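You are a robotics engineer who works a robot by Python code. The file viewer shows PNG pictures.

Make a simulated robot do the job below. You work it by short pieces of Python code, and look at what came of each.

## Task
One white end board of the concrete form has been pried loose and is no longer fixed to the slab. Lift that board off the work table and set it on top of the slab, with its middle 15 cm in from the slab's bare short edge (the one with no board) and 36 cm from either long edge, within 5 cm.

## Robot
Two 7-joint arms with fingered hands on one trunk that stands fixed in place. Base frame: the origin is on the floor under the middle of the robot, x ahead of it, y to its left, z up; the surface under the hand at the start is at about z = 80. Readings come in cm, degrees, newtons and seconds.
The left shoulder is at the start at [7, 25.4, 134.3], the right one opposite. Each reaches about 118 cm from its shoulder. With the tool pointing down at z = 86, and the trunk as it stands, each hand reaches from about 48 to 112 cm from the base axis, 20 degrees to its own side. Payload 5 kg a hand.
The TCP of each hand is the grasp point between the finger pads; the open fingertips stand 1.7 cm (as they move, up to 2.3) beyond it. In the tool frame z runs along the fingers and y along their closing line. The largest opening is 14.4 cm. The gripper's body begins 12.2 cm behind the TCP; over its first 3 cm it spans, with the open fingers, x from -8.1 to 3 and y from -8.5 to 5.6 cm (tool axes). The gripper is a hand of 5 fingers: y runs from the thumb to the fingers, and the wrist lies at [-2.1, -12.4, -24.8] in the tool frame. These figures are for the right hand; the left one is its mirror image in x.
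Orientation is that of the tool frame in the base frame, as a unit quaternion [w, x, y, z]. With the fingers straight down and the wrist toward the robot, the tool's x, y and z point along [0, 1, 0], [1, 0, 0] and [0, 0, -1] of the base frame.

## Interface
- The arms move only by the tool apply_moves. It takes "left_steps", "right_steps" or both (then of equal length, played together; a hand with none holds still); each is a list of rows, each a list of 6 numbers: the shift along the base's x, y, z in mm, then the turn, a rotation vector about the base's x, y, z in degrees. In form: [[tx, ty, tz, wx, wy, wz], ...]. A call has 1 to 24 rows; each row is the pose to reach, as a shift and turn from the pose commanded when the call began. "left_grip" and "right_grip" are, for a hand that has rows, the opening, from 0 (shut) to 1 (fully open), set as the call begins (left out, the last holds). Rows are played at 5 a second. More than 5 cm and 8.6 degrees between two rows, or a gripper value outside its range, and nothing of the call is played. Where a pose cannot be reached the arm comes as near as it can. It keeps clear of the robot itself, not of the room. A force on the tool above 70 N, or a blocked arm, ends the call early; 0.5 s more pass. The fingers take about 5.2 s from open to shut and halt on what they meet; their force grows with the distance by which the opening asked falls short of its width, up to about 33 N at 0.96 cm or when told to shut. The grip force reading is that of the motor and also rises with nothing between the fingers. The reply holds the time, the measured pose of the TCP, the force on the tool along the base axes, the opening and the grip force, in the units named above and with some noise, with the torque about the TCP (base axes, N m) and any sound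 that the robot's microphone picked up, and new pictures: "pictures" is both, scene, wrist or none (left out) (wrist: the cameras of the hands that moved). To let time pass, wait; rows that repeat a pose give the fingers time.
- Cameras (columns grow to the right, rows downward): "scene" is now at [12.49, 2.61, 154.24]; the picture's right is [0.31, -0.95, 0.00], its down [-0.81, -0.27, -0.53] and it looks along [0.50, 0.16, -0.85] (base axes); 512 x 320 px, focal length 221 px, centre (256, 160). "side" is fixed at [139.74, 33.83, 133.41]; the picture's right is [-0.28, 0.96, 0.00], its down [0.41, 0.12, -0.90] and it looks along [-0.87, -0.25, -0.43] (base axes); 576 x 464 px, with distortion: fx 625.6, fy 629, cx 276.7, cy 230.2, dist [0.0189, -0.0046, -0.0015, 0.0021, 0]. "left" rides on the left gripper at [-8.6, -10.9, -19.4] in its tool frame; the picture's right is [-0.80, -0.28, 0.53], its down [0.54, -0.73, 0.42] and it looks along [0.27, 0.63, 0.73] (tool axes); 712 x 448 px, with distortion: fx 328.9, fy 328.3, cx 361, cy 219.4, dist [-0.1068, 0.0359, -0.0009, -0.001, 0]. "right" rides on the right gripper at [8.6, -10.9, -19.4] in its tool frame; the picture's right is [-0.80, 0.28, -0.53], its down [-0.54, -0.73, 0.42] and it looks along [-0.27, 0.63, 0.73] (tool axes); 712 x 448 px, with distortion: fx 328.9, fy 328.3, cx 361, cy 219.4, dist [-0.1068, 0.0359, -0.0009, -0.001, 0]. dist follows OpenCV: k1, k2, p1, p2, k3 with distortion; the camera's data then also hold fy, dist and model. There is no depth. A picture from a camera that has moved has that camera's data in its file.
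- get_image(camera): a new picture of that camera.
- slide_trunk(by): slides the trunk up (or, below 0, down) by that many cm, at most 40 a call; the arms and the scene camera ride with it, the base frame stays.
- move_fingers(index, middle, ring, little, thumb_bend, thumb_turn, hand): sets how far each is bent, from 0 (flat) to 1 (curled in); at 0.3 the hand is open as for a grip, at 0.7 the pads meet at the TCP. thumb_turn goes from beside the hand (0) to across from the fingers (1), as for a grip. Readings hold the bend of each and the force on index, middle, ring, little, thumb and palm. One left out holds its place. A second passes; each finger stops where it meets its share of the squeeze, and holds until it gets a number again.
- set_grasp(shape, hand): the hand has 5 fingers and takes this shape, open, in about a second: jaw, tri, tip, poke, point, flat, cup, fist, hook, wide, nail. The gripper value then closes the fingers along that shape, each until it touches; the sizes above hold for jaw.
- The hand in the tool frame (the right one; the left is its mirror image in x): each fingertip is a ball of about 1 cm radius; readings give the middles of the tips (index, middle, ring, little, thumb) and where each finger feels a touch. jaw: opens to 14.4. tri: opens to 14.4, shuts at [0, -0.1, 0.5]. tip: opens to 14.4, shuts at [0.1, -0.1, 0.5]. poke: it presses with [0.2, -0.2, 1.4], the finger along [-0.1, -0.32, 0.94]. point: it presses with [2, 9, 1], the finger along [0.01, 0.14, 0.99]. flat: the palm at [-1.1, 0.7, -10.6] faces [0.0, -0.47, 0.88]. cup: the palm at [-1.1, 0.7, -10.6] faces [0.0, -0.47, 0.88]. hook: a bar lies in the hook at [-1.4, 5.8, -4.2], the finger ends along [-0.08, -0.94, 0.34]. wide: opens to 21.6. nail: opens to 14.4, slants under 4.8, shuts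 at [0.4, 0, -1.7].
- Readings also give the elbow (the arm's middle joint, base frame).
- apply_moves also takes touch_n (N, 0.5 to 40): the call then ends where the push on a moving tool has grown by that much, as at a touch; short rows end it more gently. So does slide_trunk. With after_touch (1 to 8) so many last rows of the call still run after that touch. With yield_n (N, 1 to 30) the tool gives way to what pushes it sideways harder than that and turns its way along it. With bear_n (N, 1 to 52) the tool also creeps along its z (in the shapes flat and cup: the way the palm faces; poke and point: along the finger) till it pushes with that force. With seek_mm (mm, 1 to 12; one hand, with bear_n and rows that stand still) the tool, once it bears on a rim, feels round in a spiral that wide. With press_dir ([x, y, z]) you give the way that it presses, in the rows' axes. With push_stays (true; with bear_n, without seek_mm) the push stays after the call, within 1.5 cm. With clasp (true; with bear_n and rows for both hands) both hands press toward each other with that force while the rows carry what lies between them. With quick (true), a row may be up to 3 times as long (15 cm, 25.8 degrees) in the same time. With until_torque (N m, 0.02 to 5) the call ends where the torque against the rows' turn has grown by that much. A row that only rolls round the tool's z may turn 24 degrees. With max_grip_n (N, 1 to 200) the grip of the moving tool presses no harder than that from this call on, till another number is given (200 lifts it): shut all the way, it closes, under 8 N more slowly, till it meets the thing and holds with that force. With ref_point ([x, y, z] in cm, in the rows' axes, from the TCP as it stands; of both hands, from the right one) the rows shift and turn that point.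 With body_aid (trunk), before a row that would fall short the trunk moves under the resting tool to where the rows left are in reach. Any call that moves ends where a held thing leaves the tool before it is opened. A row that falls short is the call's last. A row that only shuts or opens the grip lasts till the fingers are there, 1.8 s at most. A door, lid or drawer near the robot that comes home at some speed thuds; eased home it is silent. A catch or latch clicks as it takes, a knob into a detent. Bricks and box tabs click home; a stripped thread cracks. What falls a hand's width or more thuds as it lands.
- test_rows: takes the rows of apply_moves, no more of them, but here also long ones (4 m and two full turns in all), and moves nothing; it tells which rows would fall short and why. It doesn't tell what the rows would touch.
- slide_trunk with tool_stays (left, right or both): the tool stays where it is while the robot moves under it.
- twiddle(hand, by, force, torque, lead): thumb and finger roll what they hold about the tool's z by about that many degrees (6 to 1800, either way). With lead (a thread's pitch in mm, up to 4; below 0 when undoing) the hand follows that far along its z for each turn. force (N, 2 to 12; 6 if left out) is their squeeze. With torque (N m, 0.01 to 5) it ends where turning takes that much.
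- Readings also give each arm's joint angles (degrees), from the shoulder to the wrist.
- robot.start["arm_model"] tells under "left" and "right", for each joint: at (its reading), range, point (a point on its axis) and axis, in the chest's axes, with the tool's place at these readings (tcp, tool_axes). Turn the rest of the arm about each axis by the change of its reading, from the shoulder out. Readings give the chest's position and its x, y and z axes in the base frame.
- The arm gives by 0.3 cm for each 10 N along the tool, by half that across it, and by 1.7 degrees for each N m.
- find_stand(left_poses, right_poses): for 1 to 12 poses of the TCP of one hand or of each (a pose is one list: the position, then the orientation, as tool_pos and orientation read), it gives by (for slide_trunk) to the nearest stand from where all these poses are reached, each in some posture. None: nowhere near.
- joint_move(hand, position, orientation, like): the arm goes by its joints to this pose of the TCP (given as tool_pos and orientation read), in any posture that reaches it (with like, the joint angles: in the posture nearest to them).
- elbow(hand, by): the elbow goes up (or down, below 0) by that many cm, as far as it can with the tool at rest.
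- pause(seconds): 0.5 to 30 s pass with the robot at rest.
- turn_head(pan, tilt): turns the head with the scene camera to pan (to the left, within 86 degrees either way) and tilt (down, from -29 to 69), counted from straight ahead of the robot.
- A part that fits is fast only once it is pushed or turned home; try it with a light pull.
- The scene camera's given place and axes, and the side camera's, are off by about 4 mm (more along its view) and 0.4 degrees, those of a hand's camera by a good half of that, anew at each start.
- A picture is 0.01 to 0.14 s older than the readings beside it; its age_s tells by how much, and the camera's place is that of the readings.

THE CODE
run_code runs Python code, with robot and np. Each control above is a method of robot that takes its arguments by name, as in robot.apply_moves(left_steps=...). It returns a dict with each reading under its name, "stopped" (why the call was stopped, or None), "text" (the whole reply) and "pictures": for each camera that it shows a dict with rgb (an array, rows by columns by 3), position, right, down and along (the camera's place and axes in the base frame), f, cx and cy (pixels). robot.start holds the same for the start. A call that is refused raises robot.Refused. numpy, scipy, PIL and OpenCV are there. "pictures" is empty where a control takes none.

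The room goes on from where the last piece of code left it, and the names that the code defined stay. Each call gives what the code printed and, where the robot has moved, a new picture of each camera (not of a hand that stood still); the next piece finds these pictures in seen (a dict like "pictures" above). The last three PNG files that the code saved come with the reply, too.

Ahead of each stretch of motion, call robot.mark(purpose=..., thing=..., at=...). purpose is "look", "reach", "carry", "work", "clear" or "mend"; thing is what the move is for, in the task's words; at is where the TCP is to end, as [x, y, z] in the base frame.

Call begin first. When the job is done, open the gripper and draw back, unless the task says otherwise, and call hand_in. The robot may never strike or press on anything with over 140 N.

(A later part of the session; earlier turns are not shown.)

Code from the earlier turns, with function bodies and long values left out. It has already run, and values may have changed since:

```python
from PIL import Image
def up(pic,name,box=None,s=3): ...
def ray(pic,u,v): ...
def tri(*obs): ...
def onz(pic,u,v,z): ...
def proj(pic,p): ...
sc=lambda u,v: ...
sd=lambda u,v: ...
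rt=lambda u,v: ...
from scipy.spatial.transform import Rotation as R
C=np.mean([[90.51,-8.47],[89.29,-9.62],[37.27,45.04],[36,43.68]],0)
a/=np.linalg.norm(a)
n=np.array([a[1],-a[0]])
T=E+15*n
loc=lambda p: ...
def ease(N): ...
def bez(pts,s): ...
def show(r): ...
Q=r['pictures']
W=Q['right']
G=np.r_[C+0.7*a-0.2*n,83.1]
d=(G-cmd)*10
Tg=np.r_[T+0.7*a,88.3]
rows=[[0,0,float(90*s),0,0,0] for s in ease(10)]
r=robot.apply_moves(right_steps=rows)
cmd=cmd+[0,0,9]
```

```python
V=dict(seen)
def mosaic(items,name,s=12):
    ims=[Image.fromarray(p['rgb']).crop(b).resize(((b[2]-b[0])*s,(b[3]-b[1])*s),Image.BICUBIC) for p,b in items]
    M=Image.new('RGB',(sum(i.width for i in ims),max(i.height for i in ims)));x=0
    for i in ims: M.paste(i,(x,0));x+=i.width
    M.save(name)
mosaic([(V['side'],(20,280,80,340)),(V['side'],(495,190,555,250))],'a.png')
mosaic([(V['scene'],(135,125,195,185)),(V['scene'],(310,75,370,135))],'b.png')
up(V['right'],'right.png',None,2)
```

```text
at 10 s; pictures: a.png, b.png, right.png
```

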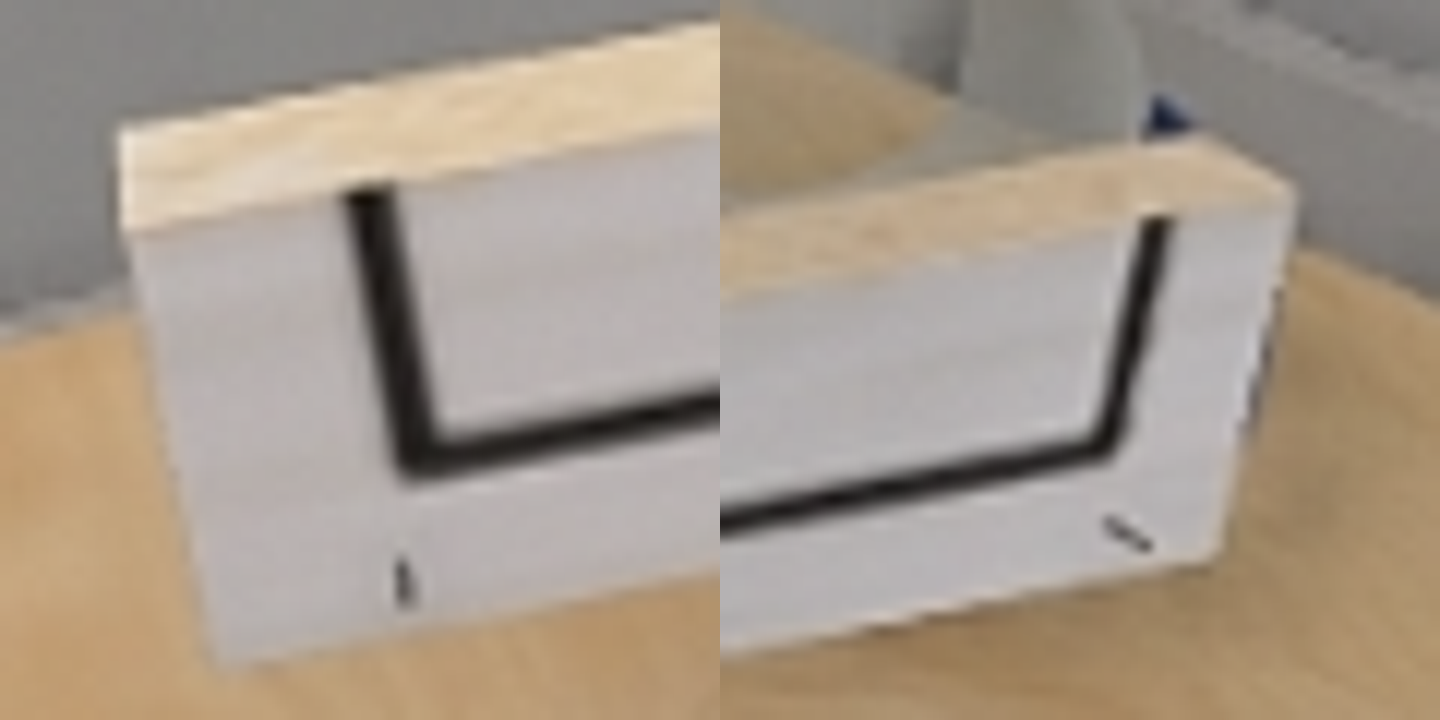

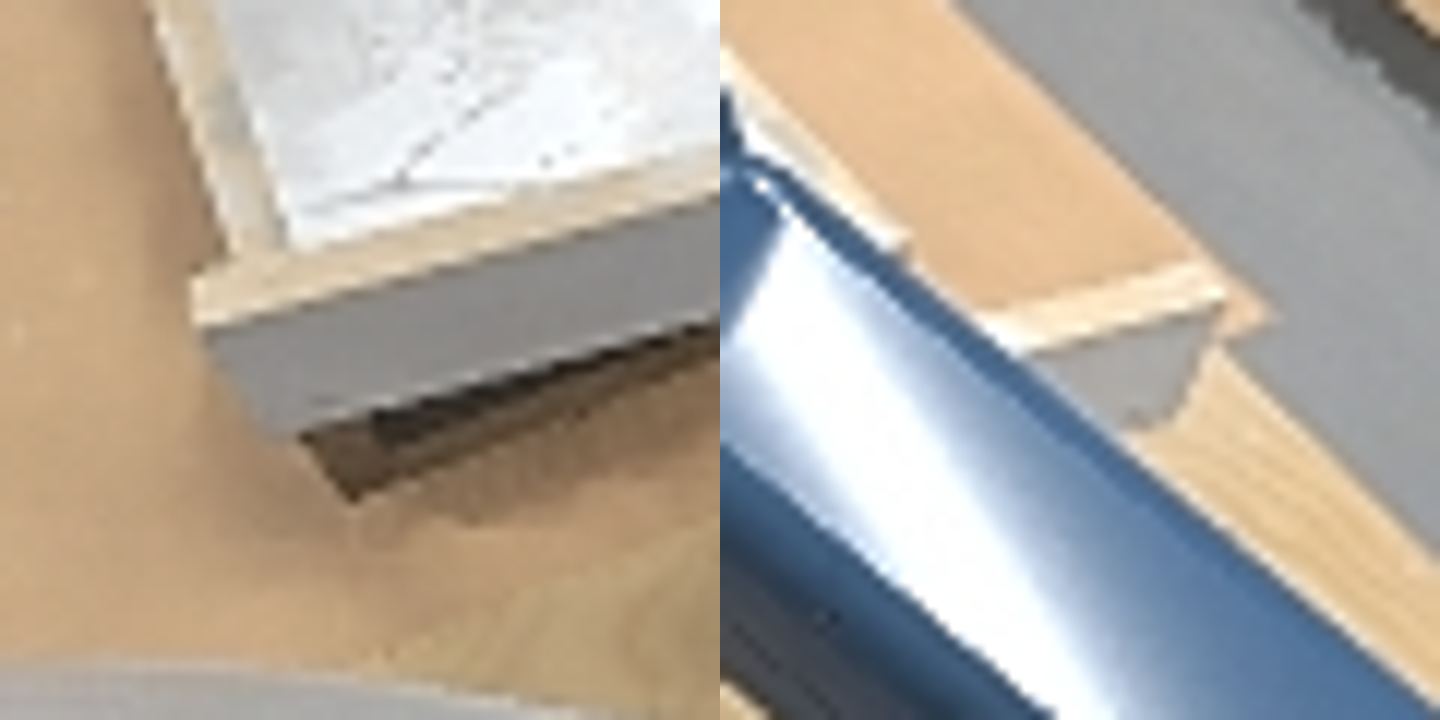

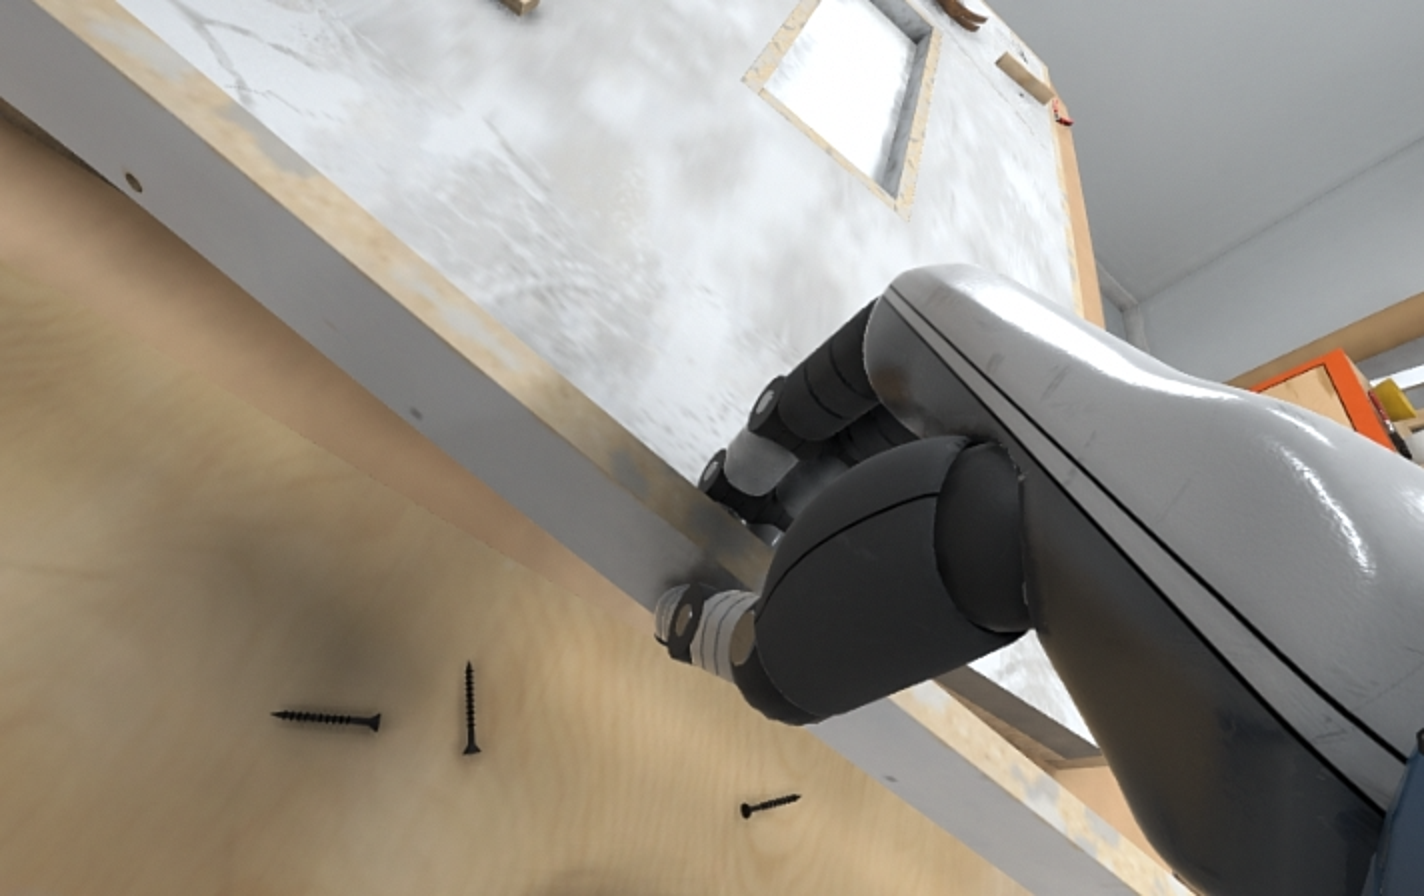

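```python
from scipy.optimize import least_squares
sR=lambda u,v:(V['side'],20+u/12,280+v/12); sL=lambda u,v:(V['side'],495+(u-720)/12,190+v/12)
cL=lambda u,v:(V['scene'],135+u/12,125+v/12); cR=lambda u,v:(V['scene'],310+(u-720)/12,75+v/12)
print(tri(sR(126,236),cR(1203,257)),tri(sR(117,130),cR(1227,299)))
print(tri(sL(1298,189),cL(190,274)),tri(sL(1203,135),cL(198,329)))
# corner signs: (n side, a side, up)
obs=[((1,-1,1),sR(126,236)),((-1,-1,1),sR(117,130)),((1,-1,-1),sR(219,675)),
     ((1,1,1),sL(1298,189)),((-1,1,1),sL(1203,135)),((1,1,-1),sL(1220,558)),
     ((1,1,1),cL(190,274)),((-1,1,1),cL(198,329)),((-1,1,-1),cL(272,440)),
     ((1,-1,1),cR(1203,257)),((-1,-1,1),cR(1227,299)),((-1,-1,-1),cR(1174,420))]
def fit(obs,x0):
    def res(x):
        Rm=R.from_euler('ZYX',x[3:6],degrees=True).as_matrix()
        return np.concatenate([proj(o[0],x[:3]+Rm@(np.array(sg)*[0.92,37.75,x[6]/2]))[0]-o[1:] for sg,o in obs])
    f=least_squares(res,x0); return f.x.round(2),np.abs(f.fun).max().round(2)
X,e=fit(obs,[63,17,92,38,0,0,5.2]);print(X,e)
# cross-check lean with the hand camera: edges of the near face
W=V['right']; ny=np.array([np.cos(np.radians(X[3])),np.sin(np.radians(X[3]))]); ay=np.array([-ny[1],ny[0]])
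for nm,uv,z in [('top far',(400,238),X[2]+X[6]/2),('top near',(400,303),X[2]+X[6]/2),('bot near',(400,418),X[2]-X[6]/2),('top near',(1000,785),X[2]+X[6]/2),('bot near',(950,832),X[2]-X[6]/2)]:
    p=onz(W,uv[0]/2,uv[1]/2,z)[:2]-X[:2];print(nm,round(p@ny,2),round(p@ay,2))
```

```text
(array([ 87.17, -11.64,  94.2 ]), [0.0, 0.0]) (array([ 85.57, -12.71,  94.22]), [0.17, 0.17])
(array([41.49, 48.64, 94.44]), [0.06, 0.06]) (array([39.99, 47.54, 94.43]), [0.13, 0.13])
[63.56 17.91 91.71 37.03  1.79  0.21  5.37] 0.99
top far 0.29 15.68
top near -1.56 14.03
bot near -1.82 12.71
top near -1.61 -12.66
bot near -1.74 -16.24
at 10 s; pictures: none, as the robot has not moved
```

```python
dxy=T-X[:2]
rv=(R.from_euler('ZYX',[45,0,0],degrees=True)*R.from_euler('ZYX',[X[3],1.2,0.2],degrees=True).inv()).as_rotvec(degrees=True)
s=ease(15)
path=bez([[0,0,0],np.r_[0.6*dxy,0.5],np.r_[dxy,0.5],np.r_[dxy,-2.8]],s)
rs=np.r_[ease(11),1,1,1,1]
rows=[list(p*10)+list(rv*k) for p,k in zip(path,rs)]
Tg=np.r_[cmd[:2]+dxy,88.3]
robot.mark(purpose='carry',thing='loose white end board',at=[float(x) for x in Tg])
r=robot.apply_moves(right_steps=rows)
cmd=cmd+path[-1]
print(r['stopped'],r['right_tool_pos'],r['right_wrist_force'],r['right_wrist_torque'],r['right_finger forces'])
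if r['stopped'] is None:
    r=robot.apply_moves(right_steps=[[0,0,-z,0,0,0] for z in (3,6,8,10,11.5,13,14.5,16)],touch_n=5)
show(r)
```

```text
None [78.3, 33.76, 89.51] [-0.3, -1.1, -5.4] [-0.02, 0.04, -0.01] [16.4, 11.7, 2.9, 0.5, 31.7, 0.0]
time: 16.0
right_tool_pos: [78.37, 33.88, 88.7]
right_orientation: [0.006, 0.319, 0.948, 0.007]
right_wrist_force: [0.2, 0.1, -3.3]
right_wrist_torque: [-0.03, 0.02, -0.1]
right_width: 1.05
right_grasp_force: 33.0
right_shape: jaw
right_bend: [0.66, 0.66, 0.67, 0.7, 0.68, 1.0]
right_finger forces: [16.6, 11.4, 2.2, 0.7, 31.0, 0.1]
right_fingertips: [[0.94, 1.81, 0.55], [-1.64, 1.65, 0.52], [-3.86, 1.62, -0.01], [-6.0, 1.41, -1.78], [0.04, -1.64, 0.35]]
right_touch: [[0.87, 1.18, 0.57], [-1.46, 0.99, 0.58], [-3.78, 0.84, -0.02], [-5.85, 0.57, -1.83], [-0.09, -0.73, 0.43]]
right_joint angles: [69.7, -8.0, -85.1, 56.5, 58.7, -48.0, 16.0]
right_elbow: [50.24, -15.26, 118.43]
right joints allow a turn about the tool's z of: [60.0, -40.0]
trunk travel left (down, up): [-44.1, 49.9]
chest position: [0.75, 0.59, 134.2]
chest axes: [[1.0, 0.0, -0.0056], [0.0, 1.0, -0.0036], [0.0056, 0.0036, 1.0]]
head pan, tilt: [18.1, 57.8]
stopped in row 6 (right hand): the force on the tool changed by as much as was asked; the commanded pose now lies on the row's line, as far along as the tool got
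at 16 s; pictures: scene, right, side
```

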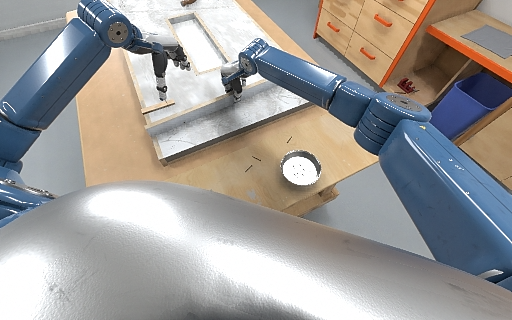

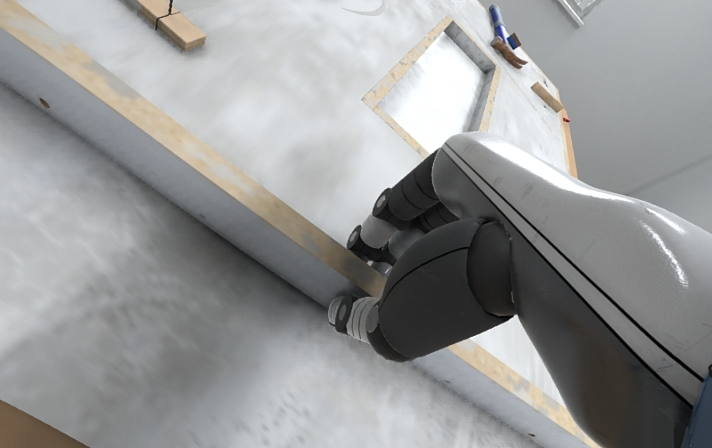

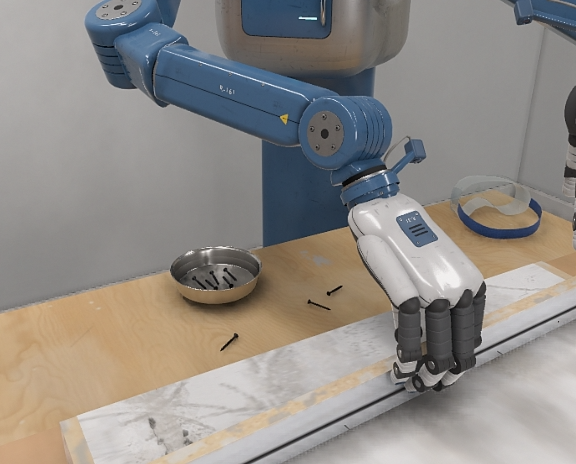

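```python
V=dict(seen)
up(V['scene'],'scene.png',(120,50,340,190),7)
up(V['side'],'side.png',(150,230,576,464),4)
print(loc(r['right_tool_pos']))
```

```text
[14.2  0.8]
at 16 s; pictures: scene.png, side.png
```

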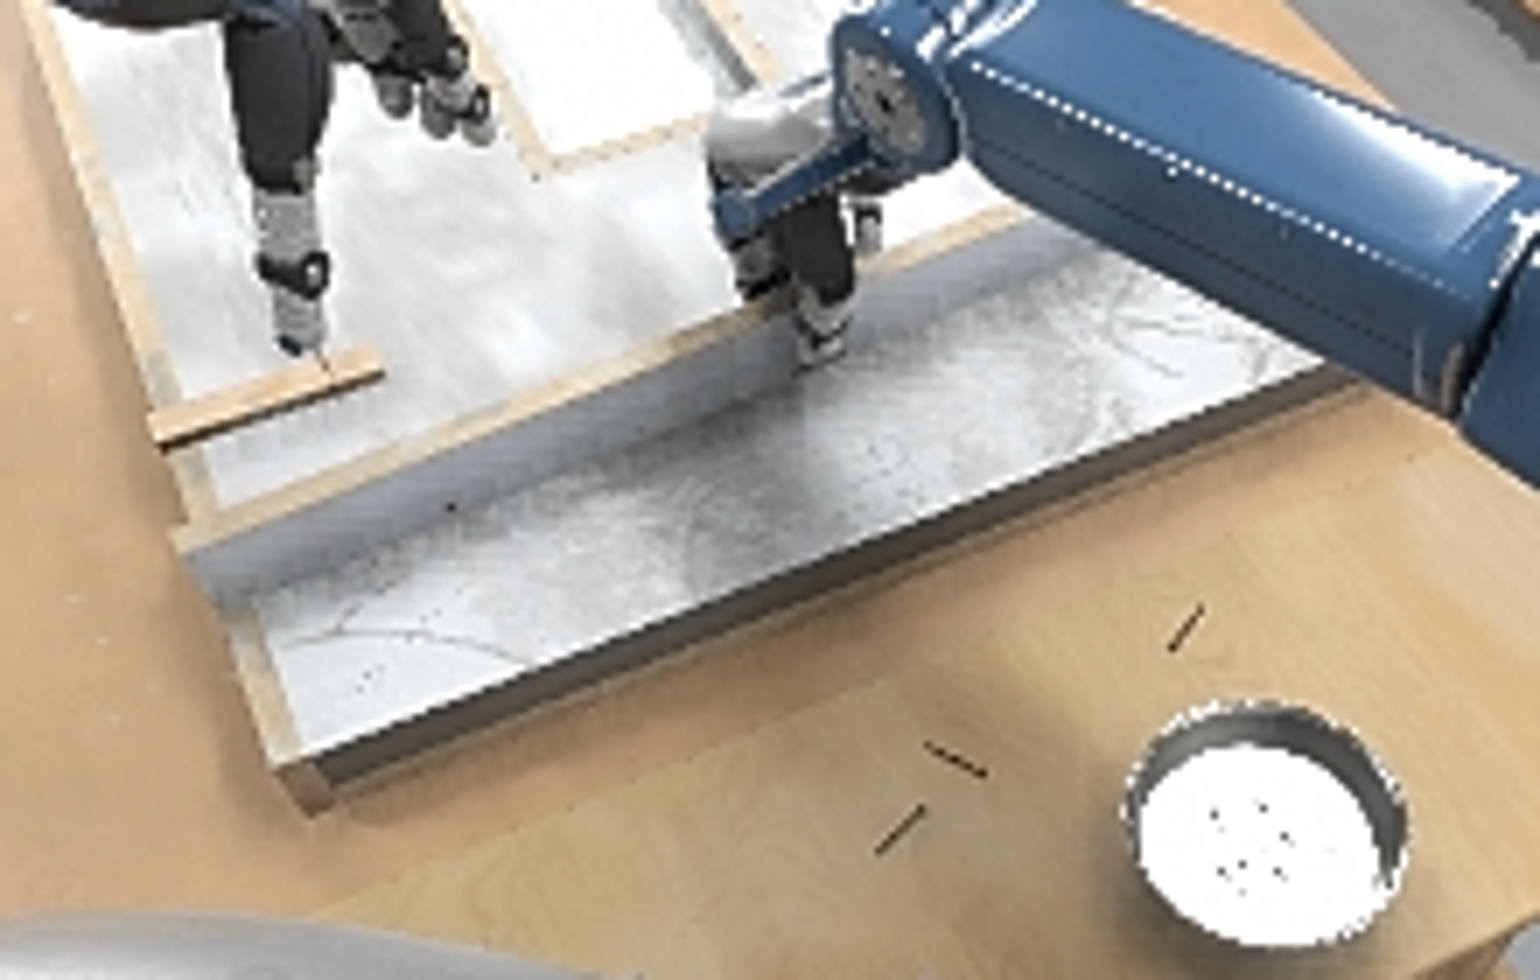

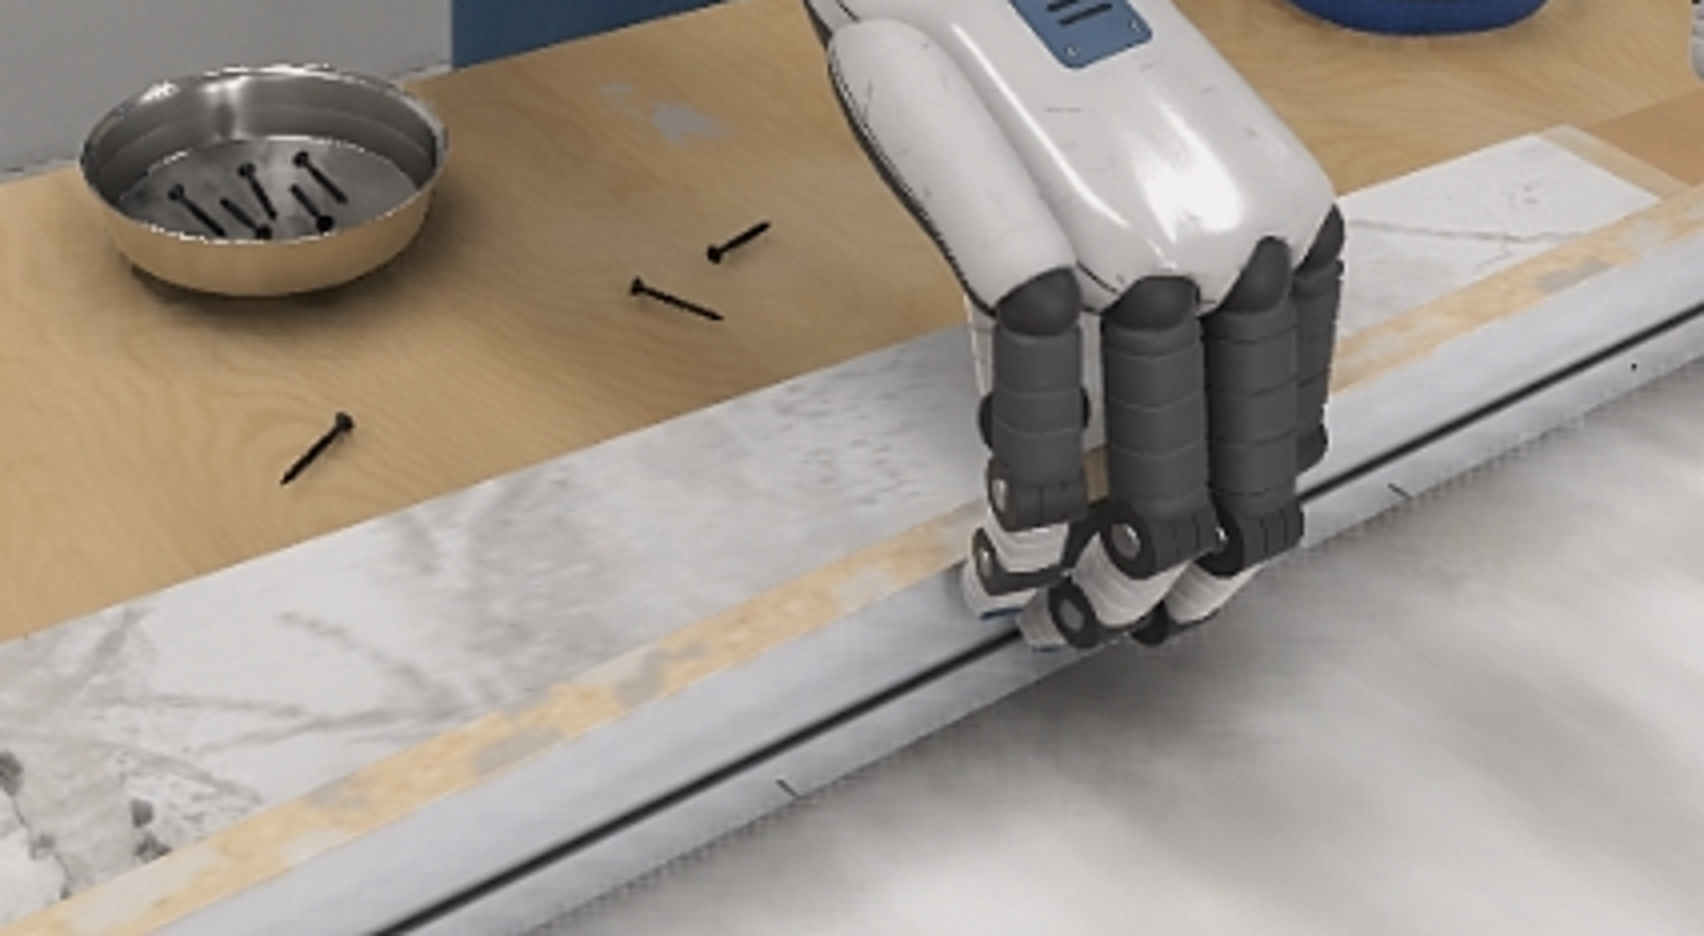

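```python
for nm,uv,z in [('L top far',(170,530),90.5),('L top near',(180,557),90.5),('L bot near',(222,612),85.2),('near top',(1030,218),90.5),('near top',(600,388),90.5),('slab corner',(272,768),85.2)]:
    print(nm,loc(onz(V['scene'],120+uv[0]/7,50+uv[1]/7,z)))
for nm,uv,z in [('bot far',(540,925),85.2),('bot far',(1690,362),85.2),('top far',(500,768),90.5),('top far',(1500,312),90.5),('top near',(500,712),90.5),('edge',(500,475),85.2)]:
    print(nm,loc(onz(V['side'],150+uv[0]/4,230+uv[1]/4,z)))
print(robot.test_rows(right_steps=[[0,0,60,0,0,0],[-20,-30,120,0,0,0],[-60,-90,160,0,0,0]])['text'])
```

```text
L top far [13.2 37.9]
L top near [11.1 37.8]
L bot near [11.5 37.6]
near top [ 14.7 -15.2]
near top [12.9 13.7]
slab corner [-0.  37.6]
bot far [ 16.8 -19.2]
bot far [13.7 27.6]
top far [ 16.5 -20.2]
top far [13.8 17.1]
top near [ 14.8 -19.3]
edge [ -0.2 -11.1]
every row is in reach
right fingertips at the last pose, as now bent (base frame): [[72.8, 26.9, 104.1], [74.7, 25.3, 104.1], [76.5, 23.8, 104.7], [78.0, 22.4, 106.5], [71.5, 23.6, 104.2]]
at 16 s; pictures: scene, side
```

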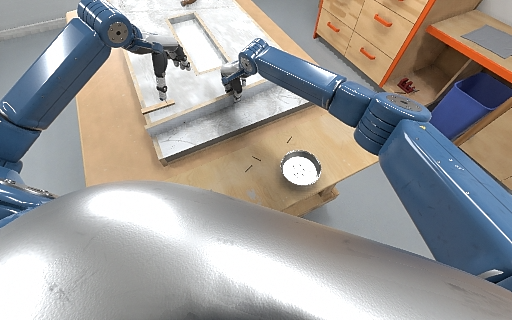

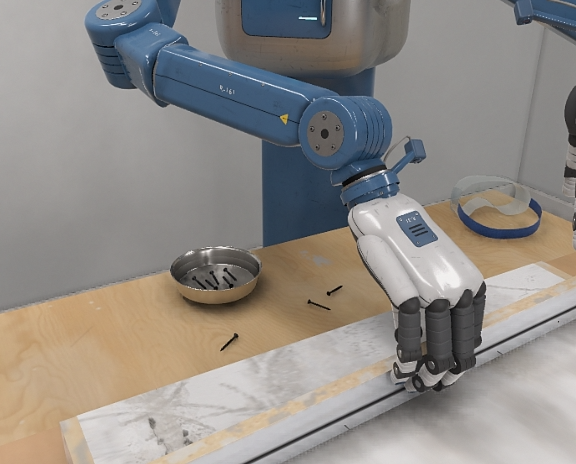

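```python
p=np.array(r['right_tool_pos'])
end=np.array([-8,-11,17.])
robot.mark(purpose='clear',thing='loose white end board',at=[float(x) for x in p+end])
r=robot.apply_moves(right_steps=[[0,0,0,0,0,0]],right_grip=0.4)
print(r['stopped'],r['right_tool_pos'],r['right_width'],r['right_wrist_force'],r['right_finger forces'])
if r['right_width']>3.5 and max(r['right_finger forces'])<0.6:
    path=bez([[0,0,0],[0,0,10],[0,0,17],end],ease(12))
    r=robot.apply_moves(right_steps=[list(q*10)+[0,0,0] for q in path],right_grip=0.9)
show(r)
```

```text
None [78.41, 33.82, 88.72] 5.71 [-0.1, 0.1, -0.4] [0.0, 0.0, 0.1, 0.0, 0.0, 0.0]
time: 20.7
right_tool_pos: [70.51, 22.9, 105.57]
right_orientation: [0.007, 0.319, 0.948, 0.007]
right_wrist_force: [0.0, 0.4, 0.0]
right_wrist_torque: [0.01, 0.02, -0.01]
right_width: 13.0
right_grasp_force: 0.0
right_shape: jaw
right_bend: [0.34, 0.34, 0.34, 0.35, 0.34, 0.98]
right_finger forces: [0.0, 0.1, 0.0, 0.0, 0.0, 0.0]
right_fingertips: [[0.94, 7.49, 0.6], [-1.46, 7.39, 0.6], [-3.96, 7.48, 0.14], [-6.06, 7.47, -2.32], [0.01, -7.61, 0.42]]
right_joint angles: [81.4, 11.0, -83.9, 92.5, 61.8, -61.3, 32.0]
right_elbow: [53.05, -30.63, 127.81]
right joints allow a turn about the tool's z of: [140.0, -120.0]
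trunk travel left (down, up): [-44.1, 49.9]
chest position: [0.76, 0.35, 134.27]
chest axes: [[1.0, 0.0, -0.0052], [0.0, 1.0, -0.0028], [0.0052, 0.0028, 1.0]]
head pan, tilt: [18.1, 57.8]
at 21 s; pictures: scene, right, side
```

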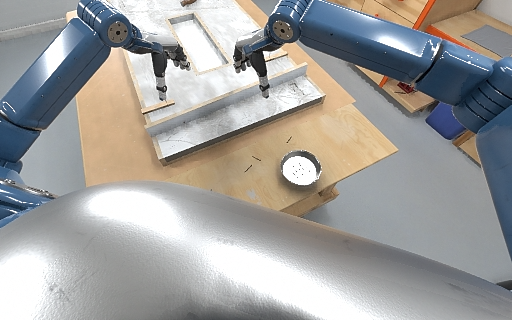

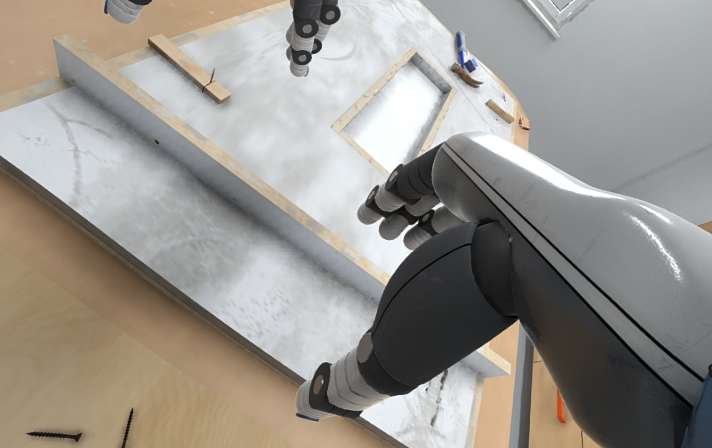

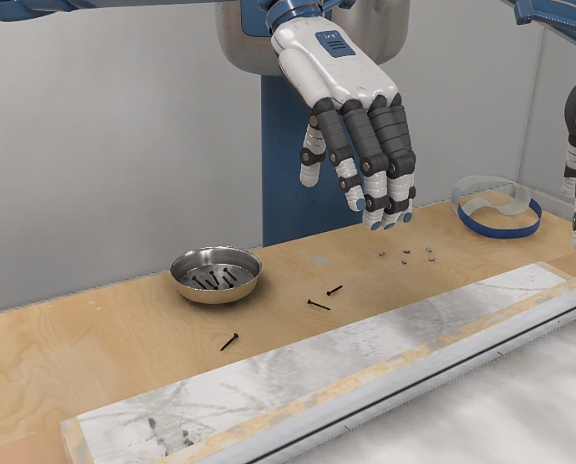

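```python
V=dict(seen)
L=onz(V['scene'],145,127.6,90.5); Rr=onz(V['scene'],306.3,63.7,90.5)
print(loc(L),loc(Rr),'middle',loc((L+Rr)/2))
L=onz(V['right'],61,37,90.5); Rr=onz(V['right'],510,368,90.5)
print(loc(L),loc(Rr),'middle',loc((L+Rr)/2))
up(V['scene'],'scene.png',(120,40,350,190),6)
```

```text
[12.1 37.8] [ 17.3 -37.3] middle [14.7  0.3]
[11.8 37.9] [ 16.9 -37.6] middle [14.4  0.2]
at 21 s; pictures: scene.png
```

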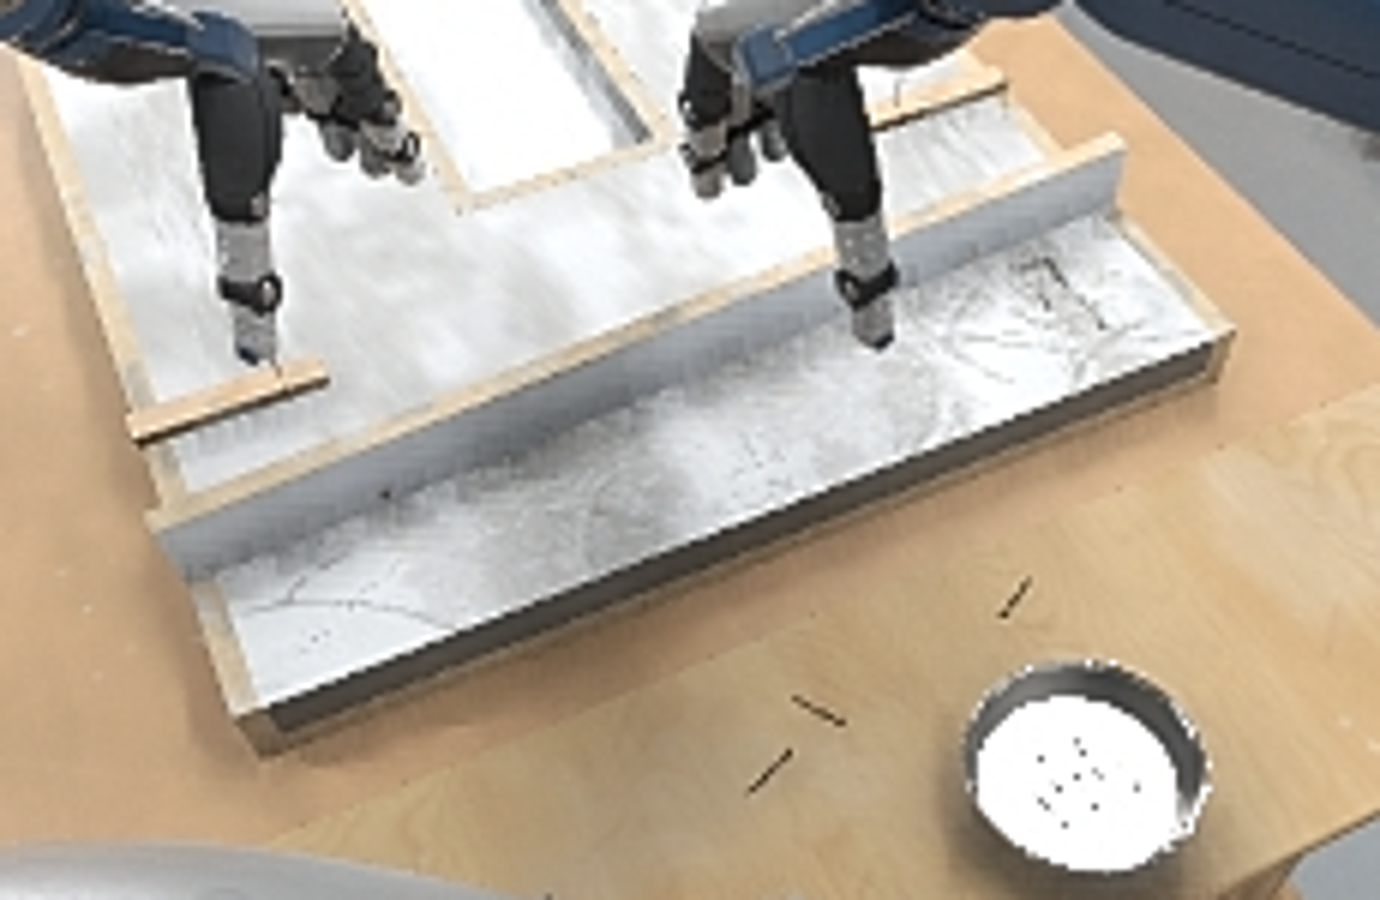

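Request:
hand_in()

```text
Handed in.
```

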